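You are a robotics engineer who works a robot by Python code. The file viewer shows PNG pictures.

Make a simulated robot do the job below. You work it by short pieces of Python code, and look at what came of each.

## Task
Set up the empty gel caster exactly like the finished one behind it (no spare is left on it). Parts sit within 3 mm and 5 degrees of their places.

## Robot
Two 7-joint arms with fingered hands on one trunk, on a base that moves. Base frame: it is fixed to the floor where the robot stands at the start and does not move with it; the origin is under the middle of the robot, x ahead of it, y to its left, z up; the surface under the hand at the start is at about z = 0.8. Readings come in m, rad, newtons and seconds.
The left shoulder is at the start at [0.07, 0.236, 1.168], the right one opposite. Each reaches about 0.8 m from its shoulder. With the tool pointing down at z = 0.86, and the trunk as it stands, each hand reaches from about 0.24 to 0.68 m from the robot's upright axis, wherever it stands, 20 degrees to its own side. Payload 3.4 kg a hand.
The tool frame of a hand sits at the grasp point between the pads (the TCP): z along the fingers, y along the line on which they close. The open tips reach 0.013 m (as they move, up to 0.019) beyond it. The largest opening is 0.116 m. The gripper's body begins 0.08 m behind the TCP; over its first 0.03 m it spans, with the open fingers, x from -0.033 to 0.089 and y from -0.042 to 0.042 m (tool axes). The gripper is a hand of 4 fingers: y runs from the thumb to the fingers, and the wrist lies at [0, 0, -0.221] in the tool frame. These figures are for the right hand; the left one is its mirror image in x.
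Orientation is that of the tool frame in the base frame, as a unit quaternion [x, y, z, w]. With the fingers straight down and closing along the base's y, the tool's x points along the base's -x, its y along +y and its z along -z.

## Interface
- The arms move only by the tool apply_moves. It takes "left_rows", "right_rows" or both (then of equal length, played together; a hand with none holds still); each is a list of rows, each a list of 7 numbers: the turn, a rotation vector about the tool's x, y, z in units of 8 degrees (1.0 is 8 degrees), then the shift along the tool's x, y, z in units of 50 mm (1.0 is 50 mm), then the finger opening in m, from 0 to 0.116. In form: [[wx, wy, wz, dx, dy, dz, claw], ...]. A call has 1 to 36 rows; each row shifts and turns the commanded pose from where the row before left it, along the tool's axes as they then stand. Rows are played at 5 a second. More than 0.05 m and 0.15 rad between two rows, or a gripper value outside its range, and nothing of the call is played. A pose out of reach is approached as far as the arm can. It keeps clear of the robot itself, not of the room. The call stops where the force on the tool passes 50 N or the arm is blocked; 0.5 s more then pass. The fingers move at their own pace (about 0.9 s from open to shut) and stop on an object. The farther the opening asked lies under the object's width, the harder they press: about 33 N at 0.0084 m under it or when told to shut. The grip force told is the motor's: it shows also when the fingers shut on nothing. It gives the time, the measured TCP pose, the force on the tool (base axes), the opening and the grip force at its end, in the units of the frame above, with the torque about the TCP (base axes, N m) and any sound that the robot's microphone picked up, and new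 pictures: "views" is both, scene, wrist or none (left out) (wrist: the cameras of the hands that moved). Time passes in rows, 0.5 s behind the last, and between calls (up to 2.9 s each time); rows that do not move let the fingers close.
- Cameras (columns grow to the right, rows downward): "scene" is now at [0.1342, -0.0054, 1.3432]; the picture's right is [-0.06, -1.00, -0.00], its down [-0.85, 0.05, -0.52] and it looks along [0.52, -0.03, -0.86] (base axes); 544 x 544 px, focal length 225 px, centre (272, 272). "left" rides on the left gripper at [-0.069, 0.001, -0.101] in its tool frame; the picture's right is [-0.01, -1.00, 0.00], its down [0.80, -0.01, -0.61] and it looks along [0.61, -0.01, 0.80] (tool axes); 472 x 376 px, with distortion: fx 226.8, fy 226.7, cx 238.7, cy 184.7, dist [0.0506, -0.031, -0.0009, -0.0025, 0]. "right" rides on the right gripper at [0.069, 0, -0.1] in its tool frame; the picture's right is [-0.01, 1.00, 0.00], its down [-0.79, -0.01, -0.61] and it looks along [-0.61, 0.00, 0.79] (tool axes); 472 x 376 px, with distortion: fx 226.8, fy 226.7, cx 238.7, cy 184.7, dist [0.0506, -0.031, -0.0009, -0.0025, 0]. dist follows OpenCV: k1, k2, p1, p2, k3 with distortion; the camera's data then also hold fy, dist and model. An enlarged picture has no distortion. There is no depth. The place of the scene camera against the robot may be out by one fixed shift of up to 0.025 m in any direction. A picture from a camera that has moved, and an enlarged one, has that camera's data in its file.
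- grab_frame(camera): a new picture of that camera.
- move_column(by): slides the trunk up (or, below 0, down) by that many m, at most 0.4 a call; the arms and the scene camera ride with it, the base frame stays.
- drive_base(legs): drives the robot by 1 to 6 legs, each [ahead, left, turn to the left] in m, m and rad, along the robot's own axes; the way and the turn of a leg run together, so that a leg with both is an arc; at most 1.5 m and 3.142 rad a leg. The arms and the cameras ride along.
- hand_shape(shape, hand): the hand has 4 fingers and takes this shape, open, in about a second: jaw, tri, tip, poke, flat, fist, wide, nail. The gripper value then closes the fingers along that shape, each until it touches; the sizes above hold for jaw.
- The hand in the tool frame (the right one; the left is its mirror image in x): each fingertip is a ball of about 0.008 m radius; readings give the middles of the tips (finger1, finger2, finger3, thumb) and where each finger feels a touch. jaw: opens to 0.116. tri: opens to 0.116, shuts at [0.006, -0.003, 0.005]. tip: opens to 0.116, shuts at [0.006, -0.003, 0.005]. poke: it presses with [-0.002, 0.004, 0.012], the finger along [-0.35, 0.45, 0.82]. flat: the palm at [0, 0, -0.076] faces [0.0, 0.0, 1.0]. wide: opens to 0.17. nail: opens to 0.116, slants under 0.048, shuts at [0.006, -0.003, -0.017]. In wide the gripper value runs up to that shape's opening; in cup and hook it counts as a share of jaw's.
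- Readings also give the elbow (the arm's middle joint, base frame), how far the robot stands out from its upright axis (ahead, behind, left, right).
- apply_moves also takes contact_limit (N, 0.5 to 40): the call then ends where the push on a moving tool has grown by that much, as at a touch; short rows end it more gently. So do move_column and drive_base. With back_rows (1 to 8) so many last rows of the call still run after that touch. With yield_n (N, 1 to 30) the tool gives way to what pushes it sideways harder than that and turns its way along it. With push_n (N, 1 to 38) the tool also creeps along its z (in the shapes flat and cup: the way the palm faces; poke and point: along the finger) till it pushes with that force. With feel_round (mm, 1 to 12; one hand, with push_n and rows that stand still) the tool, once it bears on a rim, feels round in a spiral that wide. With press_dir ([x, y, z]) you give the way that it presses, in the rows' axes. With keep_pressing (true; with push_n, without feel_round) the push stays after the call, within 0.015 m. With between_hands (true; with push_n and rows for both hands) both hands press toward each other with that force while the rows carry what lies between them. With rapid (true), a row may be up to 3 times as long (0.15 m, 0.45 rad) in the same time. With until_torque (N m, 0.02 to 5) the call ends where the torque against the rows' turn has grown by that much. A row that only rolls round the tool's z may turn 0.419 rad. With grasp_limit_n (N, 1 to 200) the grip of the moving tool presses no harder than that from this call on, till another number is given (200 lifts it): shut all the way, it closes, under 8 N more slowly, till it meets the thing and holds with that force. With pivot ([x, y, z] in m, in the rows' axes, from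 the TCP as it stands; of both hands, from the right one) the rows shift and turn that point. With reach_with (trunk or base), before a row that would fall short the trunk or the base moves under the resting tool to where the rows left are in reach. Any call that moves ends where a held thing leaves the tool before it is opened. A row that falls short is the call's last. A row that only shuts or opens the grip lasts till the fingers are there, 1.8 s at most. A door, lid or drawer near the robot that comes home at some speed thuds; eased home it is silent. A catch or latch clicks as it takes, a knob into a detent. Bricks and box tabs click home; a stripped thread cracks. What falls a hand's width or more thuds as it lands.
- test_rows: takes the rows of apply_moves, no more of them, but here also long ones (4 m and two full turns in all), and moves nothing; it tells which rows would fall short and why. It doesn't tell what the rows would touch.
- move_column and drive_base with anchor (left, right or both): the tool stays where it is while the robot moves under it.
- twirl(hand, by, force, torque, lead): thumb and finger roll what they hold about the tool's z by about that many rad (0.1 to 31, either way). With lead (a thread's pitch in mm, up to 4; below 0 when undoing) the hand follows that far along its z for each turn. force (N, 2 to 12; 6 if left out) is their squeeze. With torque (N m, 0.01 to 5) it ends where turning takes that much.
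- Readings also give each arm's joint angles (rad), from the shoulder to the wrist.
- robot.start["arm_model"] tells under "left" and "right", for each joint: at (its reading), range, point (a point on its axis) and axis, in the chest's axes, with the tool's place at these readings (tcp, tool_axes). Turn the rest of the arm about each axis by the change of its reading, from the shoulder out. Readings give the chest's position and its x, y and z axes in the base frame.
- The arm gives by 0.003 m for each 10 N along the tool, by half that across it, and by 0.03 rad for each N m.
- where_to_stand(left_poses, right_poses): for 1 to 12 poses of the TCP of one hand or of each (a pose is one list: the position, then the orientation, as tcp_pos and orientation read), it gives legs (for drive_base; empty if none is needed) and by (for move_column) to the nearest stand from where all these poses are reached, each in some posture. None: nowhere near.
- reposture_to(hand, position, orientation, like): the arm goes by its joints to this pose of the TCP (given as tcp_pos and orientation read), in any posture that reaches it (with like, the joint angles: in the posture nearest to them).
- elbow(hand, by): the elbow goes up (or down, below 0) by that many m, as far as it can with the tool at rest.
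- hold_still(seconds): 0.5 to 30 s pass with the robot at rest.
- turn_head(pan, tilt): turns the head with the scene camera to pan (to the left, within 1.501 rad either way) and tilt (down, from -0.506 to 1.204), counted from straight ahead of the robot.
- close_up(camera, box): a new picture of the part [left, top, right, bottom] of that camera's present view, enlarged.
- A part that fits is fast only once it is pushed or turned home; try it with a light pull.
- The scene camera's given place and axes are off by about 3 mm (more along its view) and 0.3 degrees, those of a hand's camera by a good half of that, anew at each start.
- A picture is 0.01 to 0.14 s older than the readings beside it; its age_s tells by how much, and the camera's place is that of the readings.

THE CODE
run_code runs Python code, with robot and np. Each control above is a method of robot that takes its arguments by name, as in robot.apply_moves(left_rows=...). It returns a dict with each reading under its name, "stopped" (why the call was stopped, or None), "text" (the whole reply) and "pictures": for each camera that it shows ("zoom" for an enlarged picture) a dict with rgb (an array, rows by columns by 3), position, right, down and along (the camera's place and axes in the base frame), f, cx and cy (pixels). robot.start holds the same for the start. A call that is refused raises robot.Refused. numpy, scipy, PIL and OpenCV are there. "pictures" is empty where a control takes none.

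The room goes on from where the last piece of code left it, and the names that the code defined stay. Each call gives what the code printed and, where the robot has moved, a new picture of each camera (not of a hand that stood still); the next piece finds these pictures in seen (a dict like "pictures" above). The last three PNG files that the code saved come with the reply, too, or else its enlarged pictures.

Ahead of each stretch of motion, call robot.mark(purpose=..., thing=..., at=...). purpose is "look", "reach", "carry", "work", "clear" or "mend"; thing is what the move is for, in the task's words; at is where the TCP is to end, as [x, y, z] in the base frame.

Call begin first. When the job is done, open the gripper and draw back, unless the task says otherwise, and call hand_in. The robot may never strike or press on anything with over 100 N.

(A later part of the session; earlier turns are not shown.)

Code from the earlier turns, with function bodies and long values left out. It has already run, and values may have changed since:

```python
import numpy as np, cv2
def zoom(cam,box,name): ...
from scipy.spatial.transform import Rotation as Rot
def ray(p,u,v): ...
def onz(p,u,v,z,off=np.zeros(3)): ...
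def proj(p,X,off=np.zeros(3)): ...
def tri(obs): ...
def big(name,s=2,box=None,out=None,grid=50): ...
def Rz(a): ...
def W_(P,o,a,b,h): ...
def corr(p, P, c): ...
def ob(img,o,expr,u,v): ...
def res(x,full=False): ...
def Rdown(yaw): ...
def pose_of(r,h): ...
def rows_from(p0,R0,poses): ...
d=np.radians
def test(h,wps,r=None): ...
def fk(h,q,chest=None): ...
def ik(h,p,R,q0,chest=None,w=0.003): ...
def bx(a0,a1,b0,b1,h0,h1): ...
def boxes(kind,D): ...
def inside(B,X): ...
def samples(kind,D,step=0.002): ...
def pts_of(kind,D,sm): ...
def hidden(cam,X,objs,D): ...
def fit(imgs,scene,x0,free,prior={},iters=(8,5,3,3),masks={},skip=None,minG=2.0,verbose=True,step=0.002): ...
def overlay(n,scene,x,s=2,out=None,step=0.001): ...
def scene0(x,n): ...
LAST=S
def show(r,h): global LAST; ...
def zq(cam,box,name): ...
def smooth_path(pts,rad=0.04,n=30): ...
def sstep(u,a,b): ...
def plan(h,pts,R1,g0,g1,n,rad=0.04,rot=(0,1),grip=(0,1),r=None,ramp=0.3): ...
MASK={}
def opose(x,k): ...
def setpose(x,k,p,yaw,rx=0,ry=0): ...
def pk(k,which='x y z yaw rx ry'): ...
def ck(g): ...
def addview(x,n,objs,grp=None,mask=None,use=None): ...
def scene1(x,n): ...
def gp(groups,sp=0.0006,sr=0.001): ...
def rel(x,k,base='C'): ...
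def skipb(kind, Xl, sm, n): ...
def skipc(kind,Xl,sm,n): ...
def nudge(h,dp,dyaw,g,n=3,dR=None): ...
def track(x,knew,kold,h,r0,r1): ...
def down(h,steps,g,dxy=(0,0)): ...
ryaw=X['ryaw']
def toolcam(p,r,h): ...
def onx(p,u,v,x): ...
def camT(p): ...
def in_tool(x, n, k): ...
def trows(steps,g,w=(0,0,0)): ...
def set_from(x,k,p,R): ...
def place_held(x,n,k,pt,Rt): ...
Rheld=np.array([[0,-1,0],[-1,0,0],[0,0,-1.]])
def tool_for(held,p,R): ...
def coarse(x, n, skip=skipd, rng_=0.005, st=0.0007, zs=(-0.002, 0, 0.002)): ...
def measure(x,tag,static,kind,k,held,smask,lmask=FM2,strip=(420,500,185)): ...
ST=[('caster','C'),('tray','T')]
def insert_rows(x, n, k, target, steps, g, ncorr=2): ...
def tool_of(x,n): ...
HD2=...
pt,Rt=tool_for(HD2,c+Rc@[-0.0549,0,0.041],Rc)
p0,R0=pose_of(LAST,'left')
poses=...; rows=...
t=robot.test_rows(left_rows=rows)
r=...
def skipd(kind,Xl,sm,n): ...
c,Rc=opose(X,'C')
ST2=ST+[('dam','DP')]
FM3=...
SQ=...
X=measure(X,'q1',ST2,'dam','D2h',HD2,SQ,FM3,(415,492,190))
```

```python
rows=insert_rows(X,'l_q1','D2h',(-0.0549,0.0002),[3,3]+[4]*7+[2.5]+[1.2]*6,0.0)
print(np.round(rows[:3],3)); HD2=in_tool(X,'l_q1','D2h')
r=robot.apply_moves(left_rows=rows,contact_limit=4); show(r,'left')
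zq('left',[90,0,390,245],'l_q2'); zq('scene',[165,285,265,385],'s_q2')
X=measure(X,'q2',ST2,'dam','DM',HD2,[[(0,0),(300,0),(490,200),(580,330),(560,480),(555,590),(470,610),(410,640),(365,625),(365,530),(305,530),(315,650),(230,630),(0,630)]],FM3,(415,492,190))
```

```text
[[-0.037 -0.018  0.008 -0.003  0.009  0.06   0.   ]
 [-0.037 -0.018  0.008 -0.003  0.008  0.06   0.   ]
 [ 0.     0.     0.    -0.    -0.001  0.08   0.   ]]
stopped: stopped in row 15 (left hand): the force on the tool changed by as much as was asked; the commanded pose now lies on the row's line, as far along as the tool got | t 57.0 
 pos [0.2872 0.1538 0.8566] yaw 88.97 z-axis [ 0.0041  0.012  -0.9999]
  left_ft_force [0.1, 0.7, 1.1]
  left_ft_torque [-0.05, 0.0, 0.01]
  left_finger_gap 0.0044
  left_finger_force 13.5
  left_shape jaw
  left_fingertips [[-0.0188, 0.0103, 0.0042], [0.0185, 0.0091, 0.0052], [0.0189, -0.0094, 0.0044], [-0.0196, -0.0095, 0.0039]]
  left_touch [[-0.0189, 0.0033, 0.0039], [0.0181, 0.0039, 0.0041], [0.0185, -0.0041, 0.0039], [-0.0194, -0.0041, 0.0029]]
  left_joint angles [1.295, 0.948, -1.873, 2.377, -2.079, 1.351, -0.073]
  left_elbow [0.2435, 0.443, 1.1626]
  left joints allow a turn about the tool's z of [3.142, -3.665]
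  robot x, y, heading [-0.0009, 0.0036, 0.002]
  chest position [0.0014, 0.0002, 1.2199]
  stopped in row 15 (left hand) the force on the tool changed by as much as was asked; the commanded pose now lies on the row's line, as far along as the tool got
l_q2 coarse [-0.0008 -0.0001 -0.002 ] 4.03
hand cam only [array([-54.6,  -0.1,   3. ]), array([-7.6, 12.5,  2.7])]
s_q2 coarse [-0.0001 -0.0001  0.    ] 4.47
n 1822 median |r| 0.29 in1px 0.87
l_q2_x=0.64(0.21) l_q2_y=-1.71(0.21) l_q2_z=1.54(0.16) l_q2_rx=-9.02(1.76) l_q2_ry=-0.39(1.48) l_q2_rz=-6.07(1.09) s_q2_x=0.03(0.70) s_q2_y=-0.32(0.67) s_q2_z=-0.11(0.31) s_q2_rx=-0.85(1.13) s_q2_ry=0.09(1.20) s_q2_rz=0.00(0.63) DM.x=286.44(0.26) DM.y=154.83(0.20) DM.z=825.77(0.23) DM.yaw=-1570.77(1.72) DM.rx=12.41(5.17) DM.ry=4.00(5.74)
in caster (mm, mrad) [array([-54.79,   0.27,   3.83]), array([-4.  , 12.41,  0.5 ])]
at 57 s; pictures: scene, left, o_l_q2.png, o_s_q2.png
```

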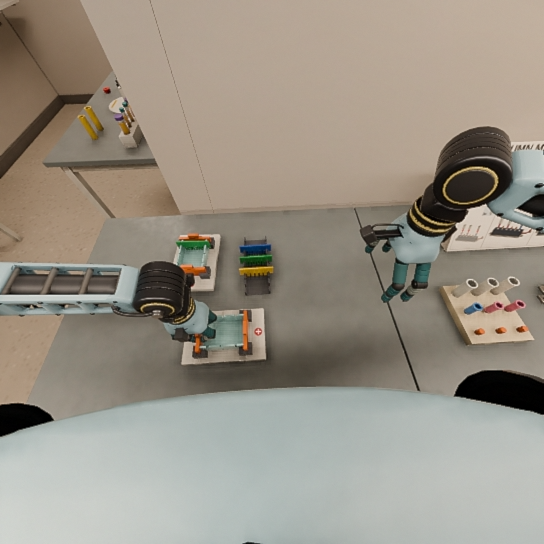

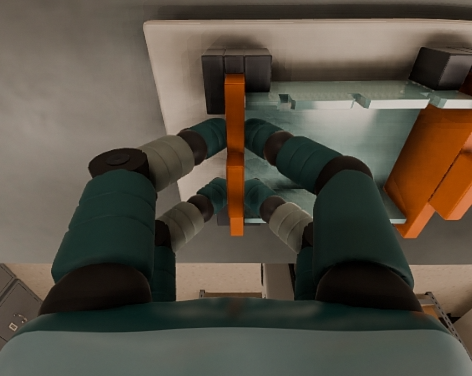

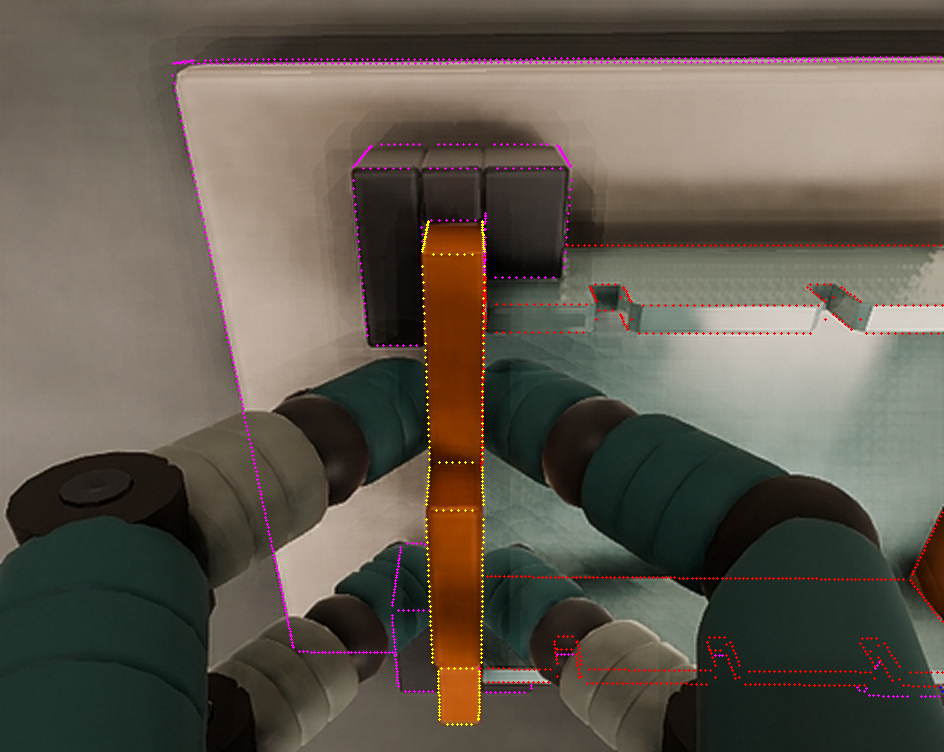

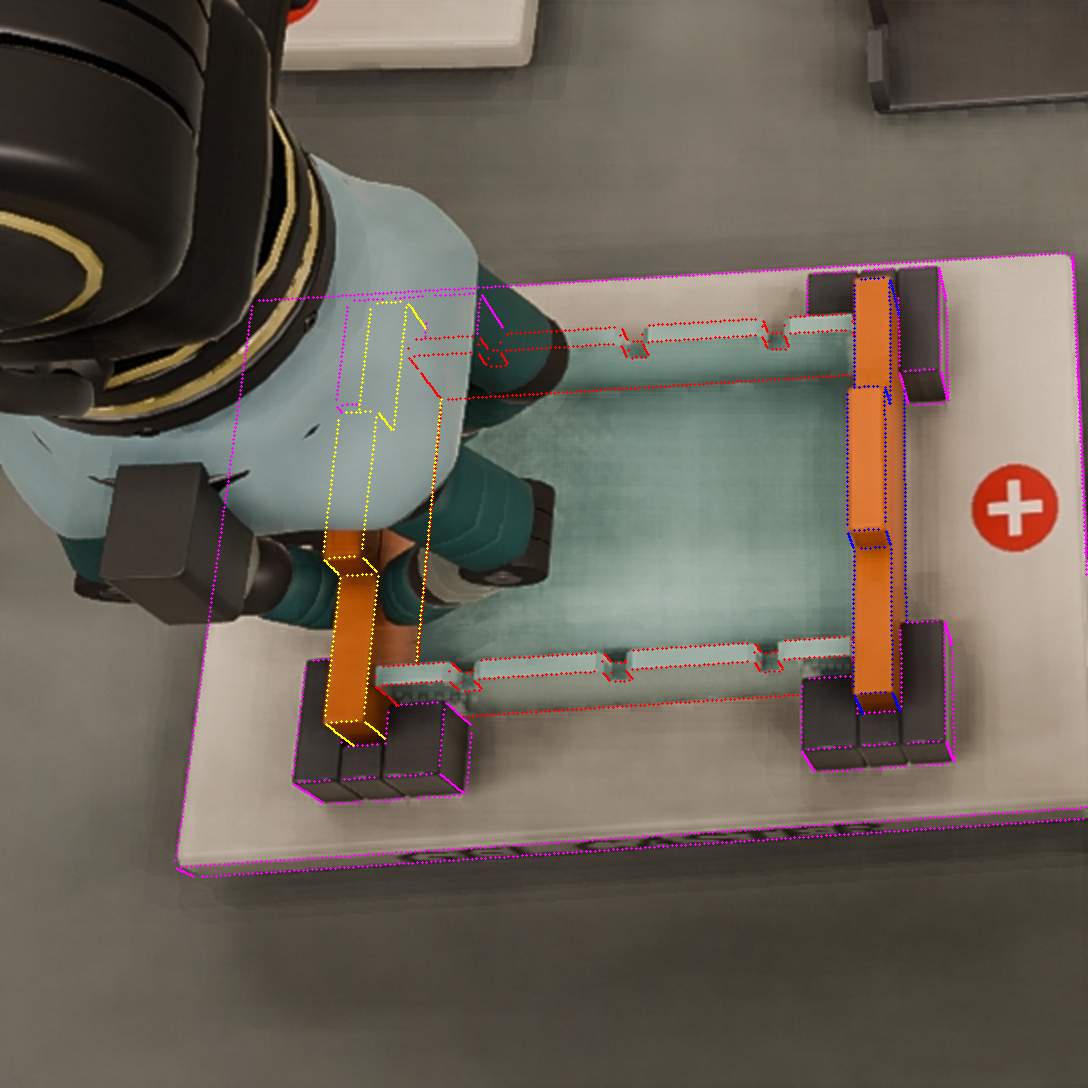

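```python
p0,R0=pose_of(LAST,'left')
cg=np.array([X['cgx']+0.0007,X['cgy']+0.0455])
rows,poses=plan('left',[[p0[0],p0[1],0.91],[cg[0],cg[1],0.91],[cg[0],cg[1],0.874]],Rdown(np.pi+ryaw),0.015,0.015,20,rad=[0.025,0.033],rot=(0.11,1.0),ramp=0.25)
print(np.array([q[0] for q in poses]).round(3)[:7])
t=robot.test_rows(left_rows=rows); print(t['text'])
ok='every row is in reach' in t['text'] and np.linalg.norm(np.array(rows)[:,:3],axis=1).max()*d(8)<0.15
if ok:
    robot.mark(purpose='clear',thing='far orange dam',at=[float(a) for a in p0])
    r=robot.apply_moves(left_rows=[[0,0,0,0,0,0,0.015]]); show(r,'left')
    robot.mark(purpose='reach',thing='green comb',at=[float(cg[0]),float(cg[1]),0.849])
    r=robot.apply_moves(left_rows=rows); show(r,'left')
    zq('left',[120,50,360,250],'l_c'); big('l_c'); zq('scene',[175,290,275,390],'s_d2in'); big('s_d2in')
```

```text
rows 20 max step mm 18.3 max turn rad 0.137
[[0.287 0.154 0.859]
 [0.287 0.154 0.868]
 [0.287 0.154 0.881]
 [0.289 0.153 0.897]
 [0.301 0.148 0.909]
 [0.317 0.141 0.91 ]
 [0.334 0.133 0.91 ]]
every row is in reach
left fingertips at the last pose, as now bent (base frame): [[0.491, 0.079, 0.87], [0.492, 0.041, 0.869], [0.51, 0.041, 0.87], [0.51, 0.079, 0.87]]
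stopped: None | t 58.5 
 pos [0.2872 0.1536 0.8562] yaw 88.97 z-axis [ 0.0041  0.012  -0.9999]
  left_ft_force [-0.3, 0.3, 0.6]
  left_mean force [-0.05, 0.29, 0.7]
  left_ft_torque [0.02, -0.01, -0.01]
  left_finger_gap 0.0149
  left_finger_force 0.1
  left_shape jaw
  left_fingertips [[-0.0187, 0.0147, 0.0052], [0.0184, 0.0144, 0.0049], [0.0187, -0.0141, 0.0043], [-0.0191, -0.0157, 0.0041]]
  left_joint angles [1.295, 0.946, -1.874, 2.375, -2.08, 1.349, -0.073]
  left_elbow [0.2435, 0.443, 1.1626]
  left joints allow a turn about the tool's z of [3.142, -3.665]
  robot x, y, heading [-0.0009, 0.0036, 0.002]
  chest position [0.0015, 0.0001, 1.2199]
stopped: None | t 62.9 
 pos [0.5002 0.0618 0.8737] yaw -179.84 z-axis [ 0.0028  0.0057 -1.    ]
  left_ft_force [0.1, -0.8, 0.3]
  left_ft_torque [0.02, -0.01, -0.01]
  left_finger_gap 0.0152
  left_finger_force 0.0
  left_shape jaw
  left_fingertips [[-0.0187, 0.0147, 0.0052], [0.0184, 0.0144, 0.0049], [0.0196, -0.0163, 0.0034], [-0.0191, -0.0157, 0.0041]]
  left_joint angles [1.295, 0.365, -1.583, 1.401, -1.817, 1.421, 1.063]
  left_elbow [0.3258, 0.3084, 1.1481]
  left joints allow a turn about the tool's z of [4.014, -1.92]
  robot x, y, heading [-0.0009, 0.0036, 0.002]
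  chest position [0.0023, -0.0006, 1.2218]
at 63 s; pictures: scene, left, b_l_c.png, b_s_d2in.png
```

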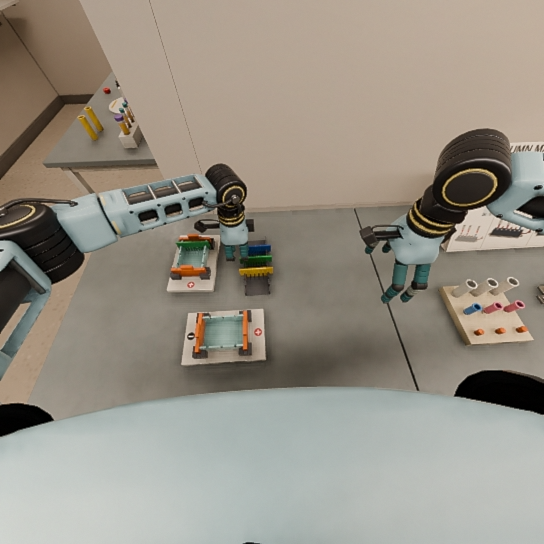

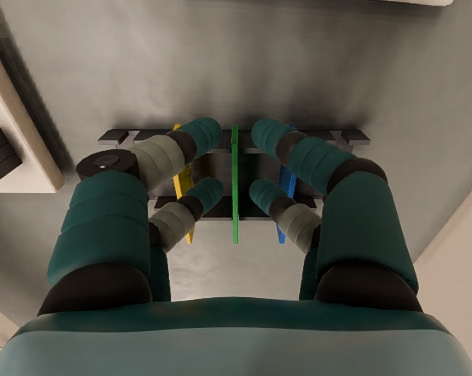

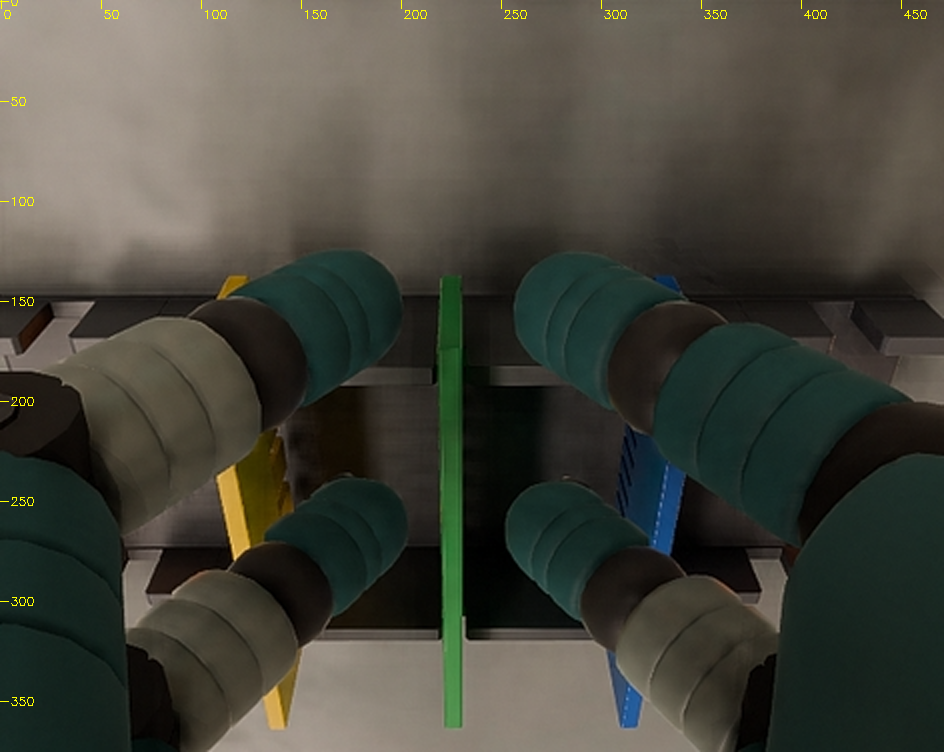

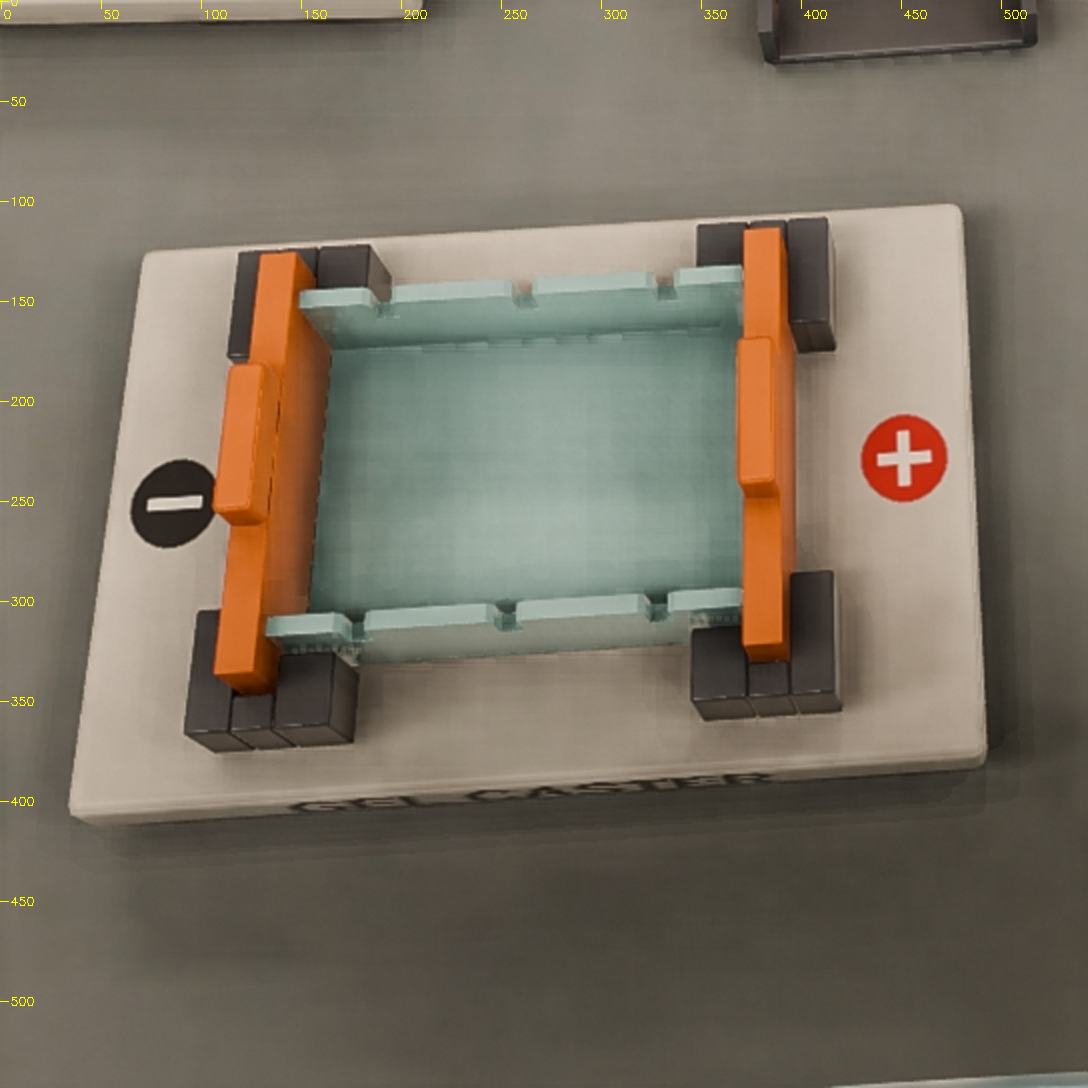

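```python
_boxes=boxes
def boxes(kind,D):
    if kind=='comb':
        T,L=D['cT'],D['cL']
        return np.array([bx(-T,T,-L,L,-0.0236,0),bx(-T,T,0.039,L,-0.0287,-0.0236),bx(-T,T,-0.039,-L,-0.0287,-0.0236)])
    return _boxes(kind,D)
def skipd(kind,Xl,sm,n):
    if kind=='comb': return (Xl[:,2]<-0.02)&(np.abs(Xl[:,1])<0.04)
    if kind=='dam': return (Xl[:,2]<0.003)
    return skipc(kind,Xl,sm,n)
X['cT']=0.002; X['cL']=0.048
addview(X,'l_c',[('comb','G'),('comb','Gy'),('comb','Gb')],mask=[[(0,360),(190,295),(300,240),(400,250),(410,340),(310,420),(200,470),(100,600),(0,752)],[(505,250),(620,245),(944,400),(944,752),(790,752),(780,540),(640,440),(510,350)],[(415,470),(415,560),(330,630),(220,752),(60,752),(230,540),(300,470)],[(500,475),(620,475),(800,630),(800,752),(710,752),(580,630),(500,560)]])
for k,yy in(('G',0.0022),('Gy',0.0422),('Gb',-0.0378)): place_held(X,'l_c',k,np.array([0.0465,yy,0.0245]),Rheld)
X=fit(['l_c'],scene1,X,sum([pk(k,'x y z yaw') for k in('G','Gy','Gb')],[]),{},iters=(8,5,4,3),masks=MASK,skip=skipd,step=0.001)
for k in('G','Gy','Gb'):
    p,R=in_tool(X,'l_c',k); print(k,(p*1000).round(1),R[:,1].round(4))
overlay('l_c',scene1,X)
ST3=ST2+[('dam','DM')]
addview(X,'s_d2in',ST3); coarse(X,'s_d2in'); X['DM.z']=X['DP.z']; X['DM.ry']=0; X['DM.rx']=0
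X=fit(['s_d2in'],scene1,X,ck('s_d2in')+pk('DM','x y z yaw')+pk('DP','x y z yaw')+pk('T','x y yaw'),gp(['s_d2in'],0.003,0.003),iters=(4,3,3),masks=MASK,skip=skipd,step=0.0015)
for k in('T','DP','DM'): print(k,[(a*1000).round(2) for a in rel(X,k)])
```

```text
n 442 median |r| 0.08 in1px 0.97
G.x=498.66(0.03) G.y=16.69(0.55) G.z=850.58(0.82) G.yaw=10.91(1.00) Gy.x=453.97(1.71) Gy.y=-2.96(7.05) Gy.z=835.86(5.44) Gy.yaw=8.72(2.30) Gb.x=540.86(1.70) Gb.y=8.33(6.90) Gb.z=843.79(5.35) Gb.yaw=11.15(2.45)
G [43.2  2.3 24.9] [-1.      0.0088  0.    ]
Gy [62.9 47.1 39.3] [-1.      0.0066  0.    ]
Gb [ 51.7 -39.9  31.8] [-1.      0.0091  0.    ]
s_d2in coarse [-0.0001 -0.0001  0.    ] 4.69
n 1674 median |r| 0.2 in1px 0.92
s_d2in_x=0.89(0.70) s_d2in_y=0.19(0.73) s_d2in_z=0.08(0.29) s_d2in_rx=-0.15(1.20) s_d2in_ry=-1.09(1.15) s_d2in_rz=0.71(0.63) DM.x=286.87(0.46) DM.y=154.84(0.48) DM.z=824.94(1.52) DM.yaw=-1571.63(2.15) DP.x=285.15(0.62) DP.y=45.07(0.23) DP.z=827.13(2.04) DP.yaw=-1568.53(1.91) T.x=286.69(0.06) T.y=99.96(0.07) T.yaw=-1571.07(1.10)
T [array([0.08, 0.54, 2.85]), array([0. , 0. , 0.2])]
DP [array([54.97, -0.97,  5.19]), array([0.01, 6.16, 2.74])]
DM [array([-54.8,   0.7,   3. ]), array([ 0.  ,  0.  , -0.36])]
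at 63 s; pictures: o_l_c.png
```

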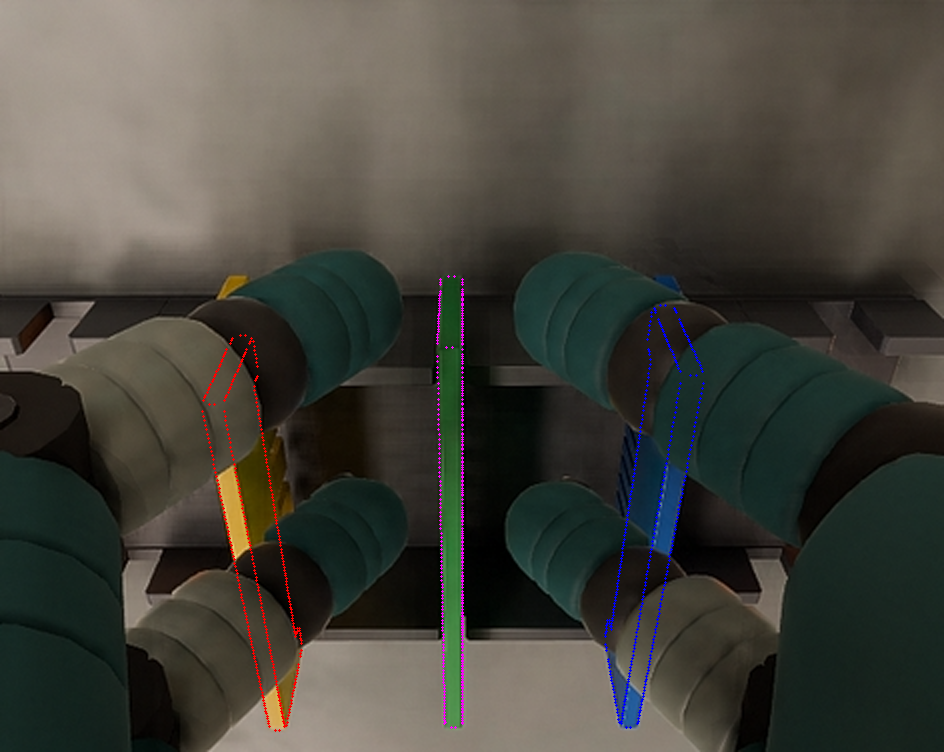

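```python
def scene_c(x,n):
    cam,objs,Dd,use=scene1(x,n); p,R=objs[0][1:]
    return cam,[objs[0],('comb',p+R@[-0.04,0,0],R),('comb',p+R@[0.04,0,0],R)],Dd,range(3)
Y=fit(['l_c'],scene_c,X,pk('G','x y z yaw ry'),{},iters=(5,4,3),masks=MASK,skip=skipd,step=0.001)
p,R=in_tool(Y,'l_c','G'); print((p*1000).round(1),R.round(4)); overlay('l_c',scene_c,Y)
Y2=fit(['l_c'],scene_c,Y,pk('G'),{},iters=(4,3),masks=MASK,skip=skipd,step=0.001)
p,R=in_tool(Y2,'l_c','G'); print((p*1000).round(1),R.round(4))
```

```text
n 403 median |r| 0.15 in1px 0.98
G.x=498.67(0.04) G.y=16.93(0.25) G.z=850.80(0.19) G.yaw=10.41(0.83) G.ry=1.46(3.64)
[43.   2.3 24.6] [[-8.300e-03 -1.000e+00  0.000e+00]
 [-9.999e-01  8.300e-03 -5.700e-03]
 [ 5.700e-03 -1.000e-04 -1.000e+00]]
n 399 median |r| 0.14 in1px 0.98
G.x=498.66(0.04) G.y=17.08(0.30) G.z=850.75(0.19) G.yaw=10.36(0.83) G.rx=0.68(5.89) G.ry=1.29(3.67)
[42.9  2.3 24.7] [[-0.0083 -1.     -0.0052]
 [-1.      0.0083 -0.0056]
 [ 0.0056  0.0052 -1.    ]]
at 63 s; pictures: o_l_c.png
```

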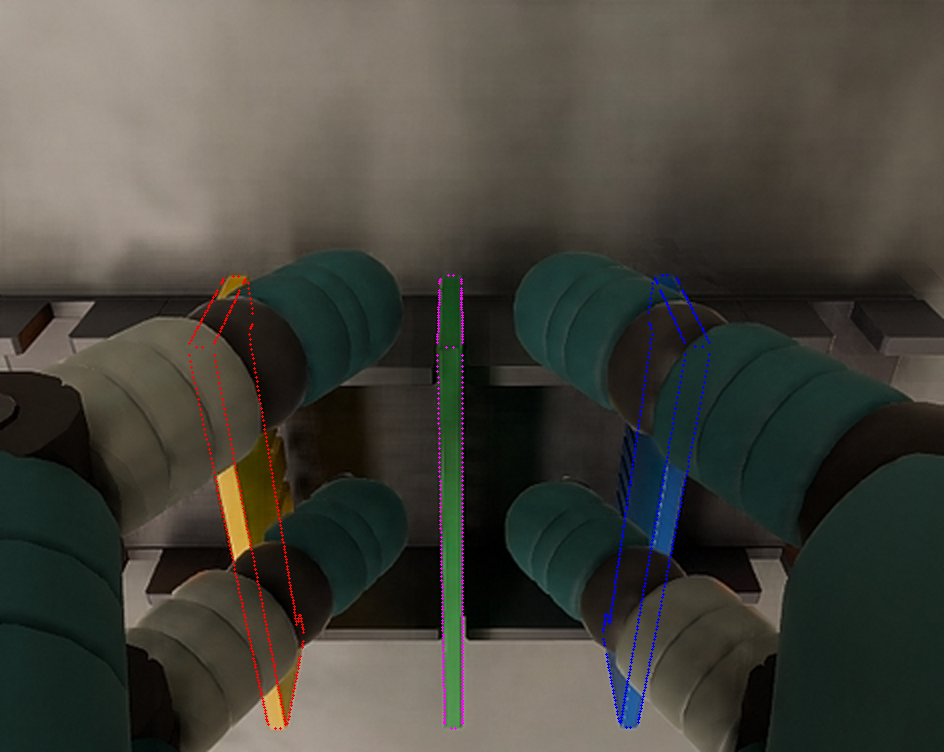

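```python
X=Y
rows=trows([(-1.5,0.7,4),(-0.7,0.3,5),(0,0,5),(0,0,5),(0,0,4),(0,0,2)],0.015)
r=robot.apply_moves(left_rows=rows,contact_limit=4); show(r,'left')
if r['stopped'] is None:
    zq('left',[120,50,360,250],'l_c0')
    r=robot.apply_moves(left_rows=[[0,0,0,0,0,0,0.0]],grasp_limit_n=20); show(r,'left')
zq('left',[120,70,360,270],'l_cg'); big('l_cg'); zq('scene',[215,215,285,285],'s_cg'); big('s_cg')
```

```text
stopped: None | t 64.5 
 pos [0.5011 0.0627 0.8502] yaw -179.84 z-axis [ 0.0028  0.0057 -1.    ]
  left_ft_force [0.1, 0.3, 0.2]
  left_ft_torque [-0.02, -0.04, 0.0]
  left_finger_gap 0.0152
  left_finger_force 0.1
  left_shape jaw
  left_fingertips [[-0.0187, 0.0147, 0.0052], [0.0184, 0.0144, 0.0049], [0.0196, -0.0163, 0.0034], [-0.0191, -0.0157, 0.0041]]
  left_joint angles [1.258, 0.356, -1.604, 1.368, -1.841, 1.377, 1.047]
  left_elbow [0.3217, 0.3058, 1.1373]
  left joints allow a turn about the tool's z of [4.014, -1.92]
  robot x, y, heading [-0.0009, 0.0036, 0.002]
  chest position [0.0023, -0.0007, 1.2217]
stopped: None | t 66.0 
 pos [0.5006 0.0645 0.8499] yaw -179.84 z-axis [ 0.0028  0.0057 -1.    ]
  left_ft_force [0.0, 0.2, 0.0]
  left_mean force [-0.25, -0.12, 0.23]
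  left_ft_torque [0.02, -0.04, -0.03]
  left_finger_gap 0.0006
  left_finger_force 19.9
  left_shape jaw
  left_fingertips [[-0.0187, 0.0047, 0.004], [0.019, 0.0052, 0.0042], [0.0197, -0.0088, 0.0037], [-0.0188, -0.0043, 0.0024]]
  left_touch [None, [0.0201, 0.0001, 0.0042], [0.0197, -0.004, 0.0042], None]
  left_joint angles [1.257, 0.356, -1.604, 1.367, -1.841, 1.375, 1.047]
  left_elbow [0.3217, 0.3058, 1.1373]
  left joints allow a turn about the tool's z of [4.014, -1.92]
  robot x, y, heading [-0.0009, 0.0036, 0.002]
  chest position [0.0022, -0.0007, 1.2217]
at 66 s; pictures: scene, left, b_l_cg.png, b_s_cg.png
```

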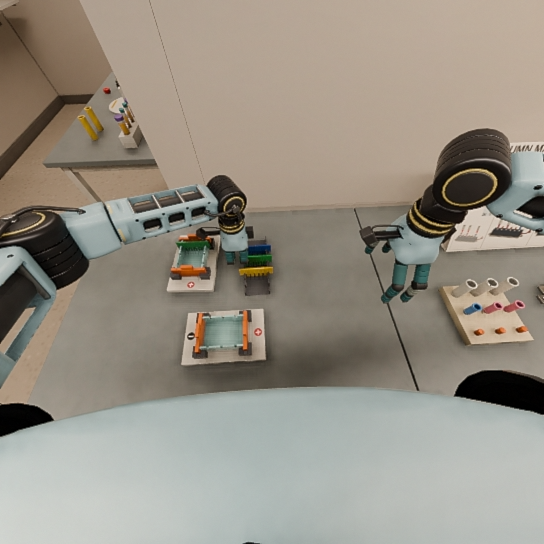

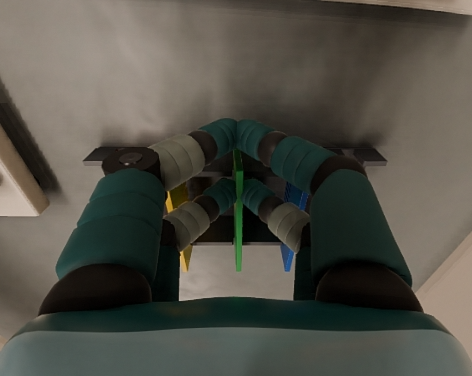

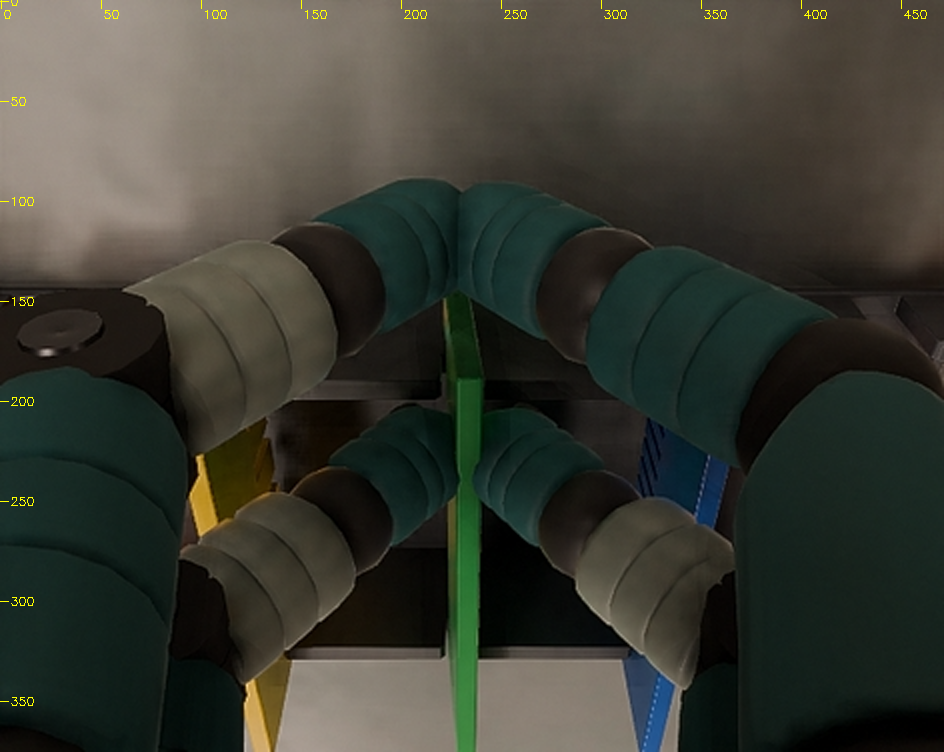

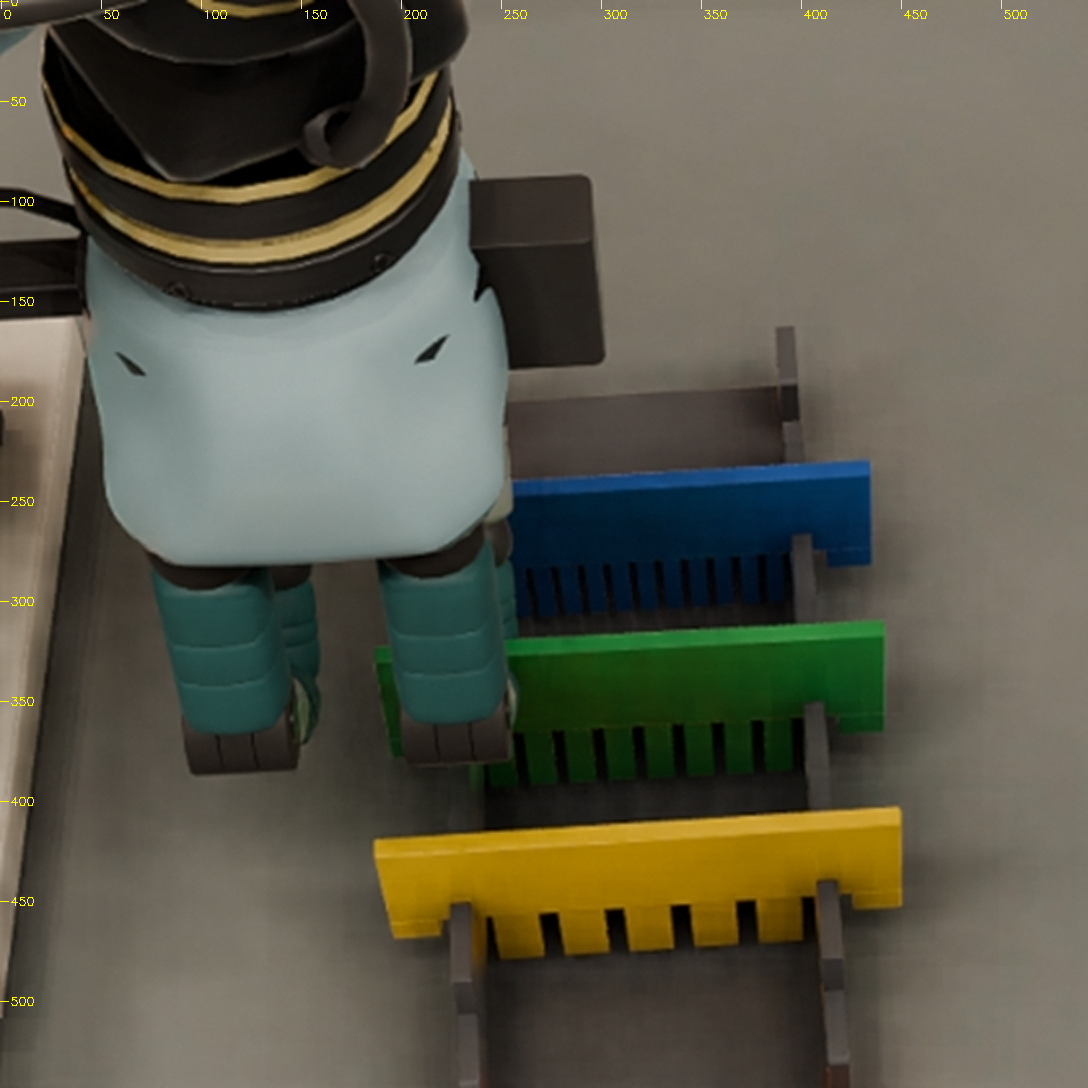

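```python
BOXC=[120,85,360,285]
zq('left',BOXC,'l_cg')
CM=[[(0,300),(110,230),(270,160),(400,110),(520,110),(700,180),(944,300),(944,752),(740,752),(690,640),(560,520),(490,450),(478,430),(478,400),(490,345),(560,350),(590,310),(470,245),(445,245),(340,310),(360,360),(440,345),(456,400),(456,440),(350,550),(240,640),(240,752),(0,752)]]
addview(X,'l_cg',[('comb','Gg')],mask=CM)
Rt0=Rot.from_rotvec([-0.07,0,0]).as_matrix()@Rheld
place_held(X,'l_cg','Gg',np.array([0.045,-0.0003,0.0]),Rt0)
X=fit(['l_cg'],scene1,X,pk('Gg','x y z yaw ry'),{},iters=(6,4,3),masks=MASK,skip=skipd,step=0.001)
HG=in_tool(X,'l_cg','Gg'); print((HG[0]*1000).round(1),HG[1].round(4)); overlay('l_cg',scene1,X)
c,Rc=opose(X,'C')
robot.mark(purpose='carry',thing='green comb',at=[float(c[0]+0.0455),float(c[1]+0.032),0.871])
r=robot.apply_moves(left_rows=down('left',[-2,-4,-5,-5],0.0)); show(r,'left')
zq('left',BOXC,'l_cl'); big('l_cl'); zq('scene',[215,215,285,285],'s_cl'); big('s_cl')
```

```text
n 258 median |r| 0.32 in1px 0.91
Gg.x=500.74(0.04) Gg.y=13.84(0.72) Gg.z=849.96(0.84) Gg.yaw=6.92(1.12) Gg.ry=75.80(5.12)
[47.9 -0.8  1.7] [[-4.900e-03 -1.000e+00  0.000e+00]
 [-9.968e-01  4.900e-03 -7.940e-02]
 [ 7.940e-02 -4.000e-04 -9.968e-01]]
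stopped: None | t 67.4 
 pos [0.5001 0.0618 0.865 ] yaw -179.84 z-axis [ 0.0028  0.0057 -1.    ]
  left_ft_force [0.2, 0.2, 0.5]
  left_ft_torque [-0.02, 0.01, -0.02]
  left_finger_gap 0.0007
  left_finger_force 20.7
  left_shape jaw
  left_fingertips [[-0.0187, 0.0047, 0.004], [0.019, 0.0052, 0.0042], [0.0197, -0.0088, 0.0037], [-0.0188, -0.0043, 0.0024]]
  left_touch [None, [0.0185, 0.0003, 0.0041], [0.0182, -0.0038, 0.0035], None]
  left_joint angles [1.281, 0.368, -1.59, 1.398, -1.826, 1.405, 1.058]
  left_elbow [0.3267, 0.3075, 1.1453]
  left joints allow a turn about the tool's z of [4.014, -1.92]
  robot x, y, heading [-0.0009, 0.0036, 0.002]
  chest position [0.0023, -0.0006, 1.2217]
at 67 s; pictures: scene, left, o_l_cg.png, b_l_cl.png, b_s_cl.png
```

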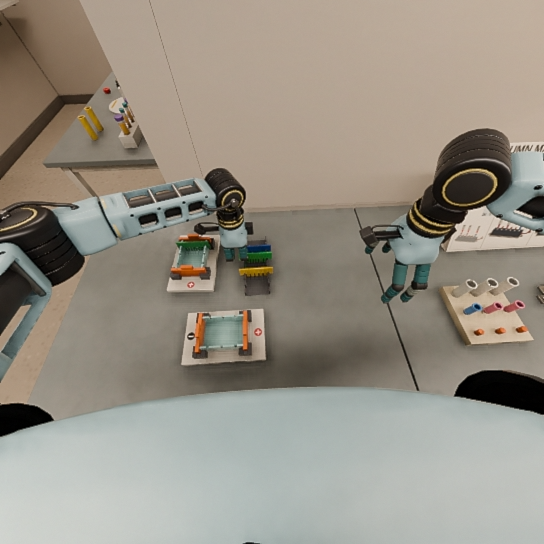

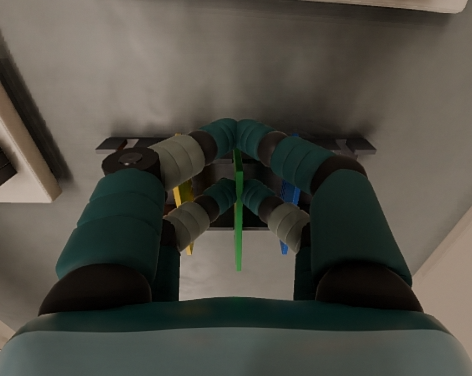

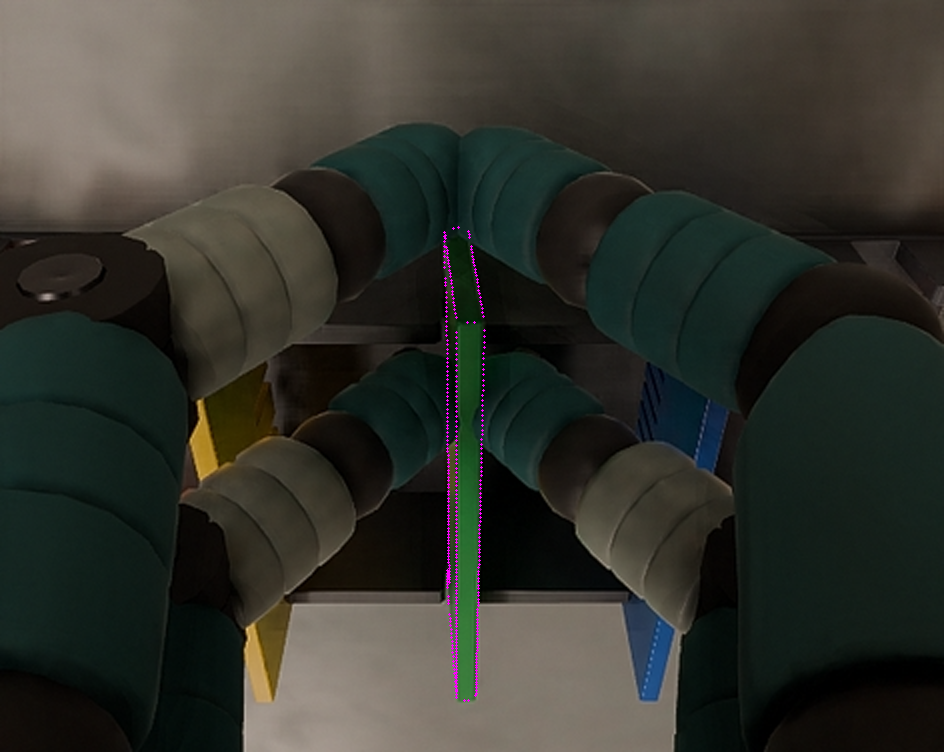

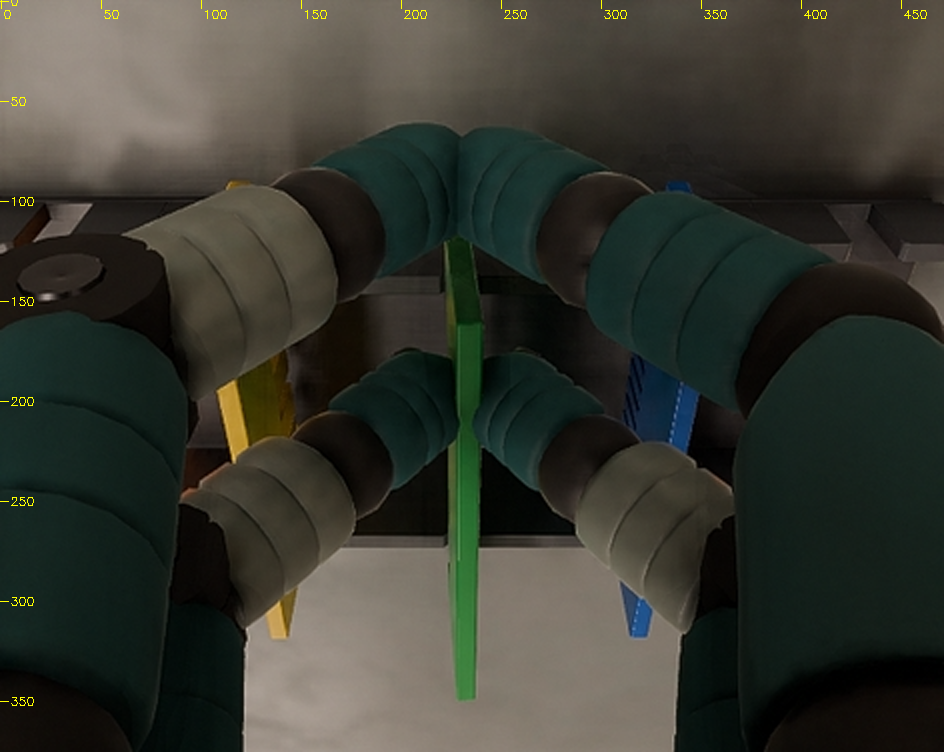

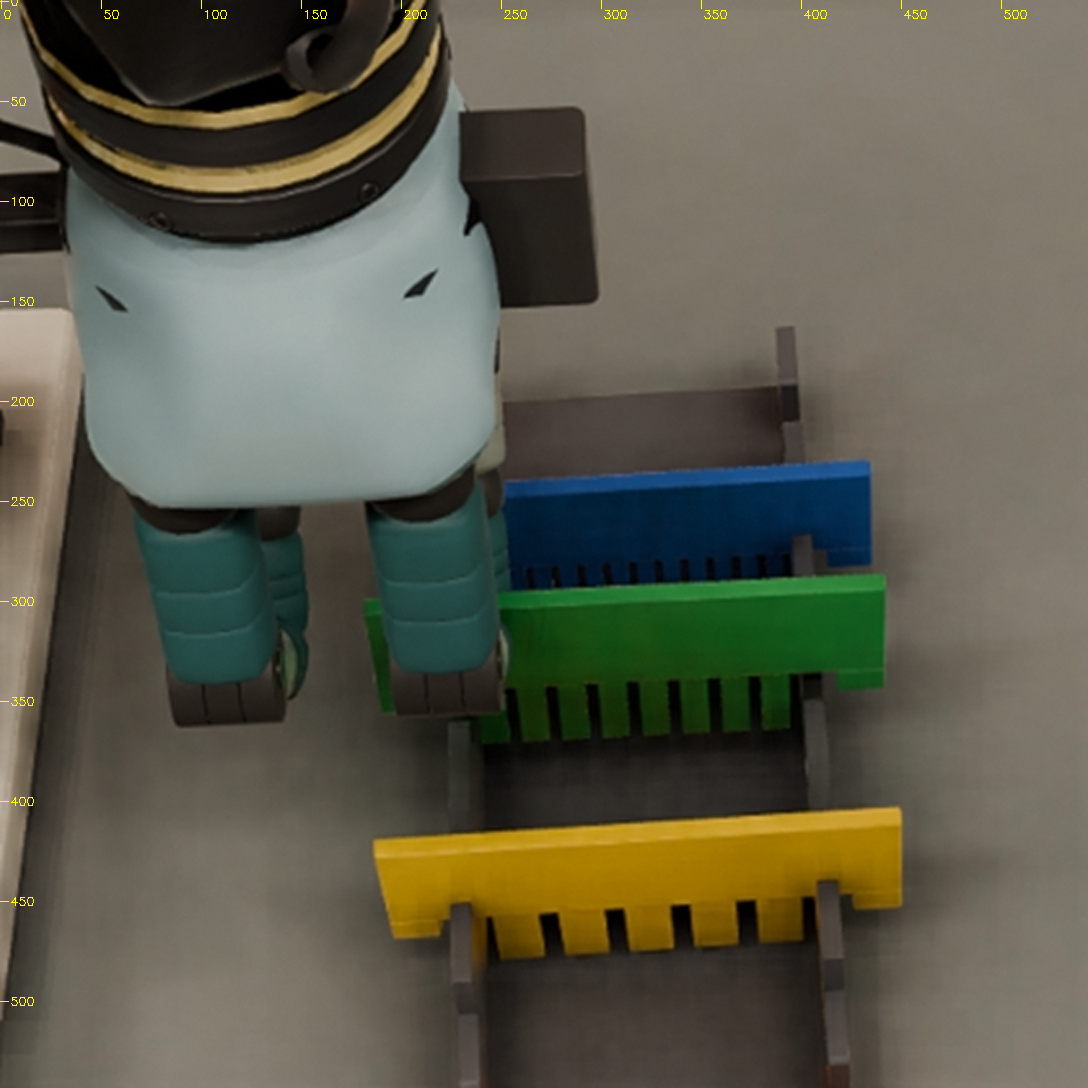

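```python
addview(X,'l_cl',[('comb','Gl')],mask=CM); place_held(X,'l_cl','Gl',np.array([0.046,-0.0008,0.0005]),HG[1])
addview(X,'s_cl',[('comb','Gl')],mask=[[(378,480),(520,480),(520,730),(378,730)]])
X=fit(['l_cl'],scene1,X,pk('Gl','x y z yaw ry'),{},iters=(4,3,3),masks=MASK,skip=lambda k,Xl,sm,n:(Xl[:,2]<-0.02),step=0.001)
HG=in_tool(X,'l_cl','Gl'); print((HG[0]*1000).round(1),HG[1].round(4)); overlay('l_cl',scene1,X)
c,Rc=opose(X,'C'); T_,RT_=opose(X,'T')
notch=T_+RT_@[-0.032,0,0]
HGu=(np.array([0.0455,HG[0][1],0.0]),HG[1])
pt,Rt=tool_for(HGu,np.r_[notch[:2],0.897],RT_); print(pt,Rt.round(3))
p0,R0=pose_of(LAST,'left')
rows,poses=plan('left',[[p0[0],p0[1],0.932],[pt[0],pt[1],0.932],pt],Rt,0,0,22,rad=[0.03,0.025],rot=(0.15,0.93),ramp=0.22)
print(np.array([q[0] for q in poses]).round(3))
t=robot.test_rows(left_rows=rows); print(t['text'])
```

```text
n 235 median |r| 0.25 in1px 0.92
Gl.x=501.54(0.05) Gl.y=13.08(0.70) Gl.z=864.80(0.75) Gl.yaw=8.63(1.18) Gl.ry=56.06(7.31)
[48.6 -0.7  2.2] [[-4.800e-03 -1.000e+00 -1.000e-04]
 [-9.983e-01  4.800e-03 -5.860e-02]
 [ 5.860e-02 -2.000e-04 -9.983e-01]]
[0.33220215 0.13239054 0.8969649 ] [[-1.     0.005 -0.   ]
 [ 0.005  0.998 -0.059]
 [-0.    -0.059 -0.998]]
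rows 22 max step mm 14.2 max turn rad 0.137
[[0.5   0.062 0.867]
 [0.5   0.062 0.874]
 [0.5   0.062 0.884]
 [0.5   0.062 0.897]
 [0.499 0.062 0.911]
 [0.494 0.064 0.924]
 [0.482 0.069 0.931]
 [0.469 0.075 0.932]
 [0.456 0.08  0.932]
 [0.443 0.086 0.932]
 [0.43  0.091 0.932]
 [0.417 0.097 0.932]
 [0.404 0.102 0.932]
 [0.391 0.108 0.932]
 [0.378 0.113 0.932]
 [0.364 0.119 0.932]
 [0.351 0.124 0.932]
 [0.339 0.129 0.927]
 [0.333 0.132 0.916]
 [0.332 0.132 0.906]
 [0.332 0.132 0.899]
 [0.332 0.132 0.897]]
every row is in reach
left fingertips at the last pose, as now bent (base frame): [[0.35, 0.137, 0.893], [0.312, 0.137, 0.893], [0.312, 0.123, 0.894], [0.35, 0.127, 0.894]]
at 67 s; pictures: scene, o_l_cl.png
```

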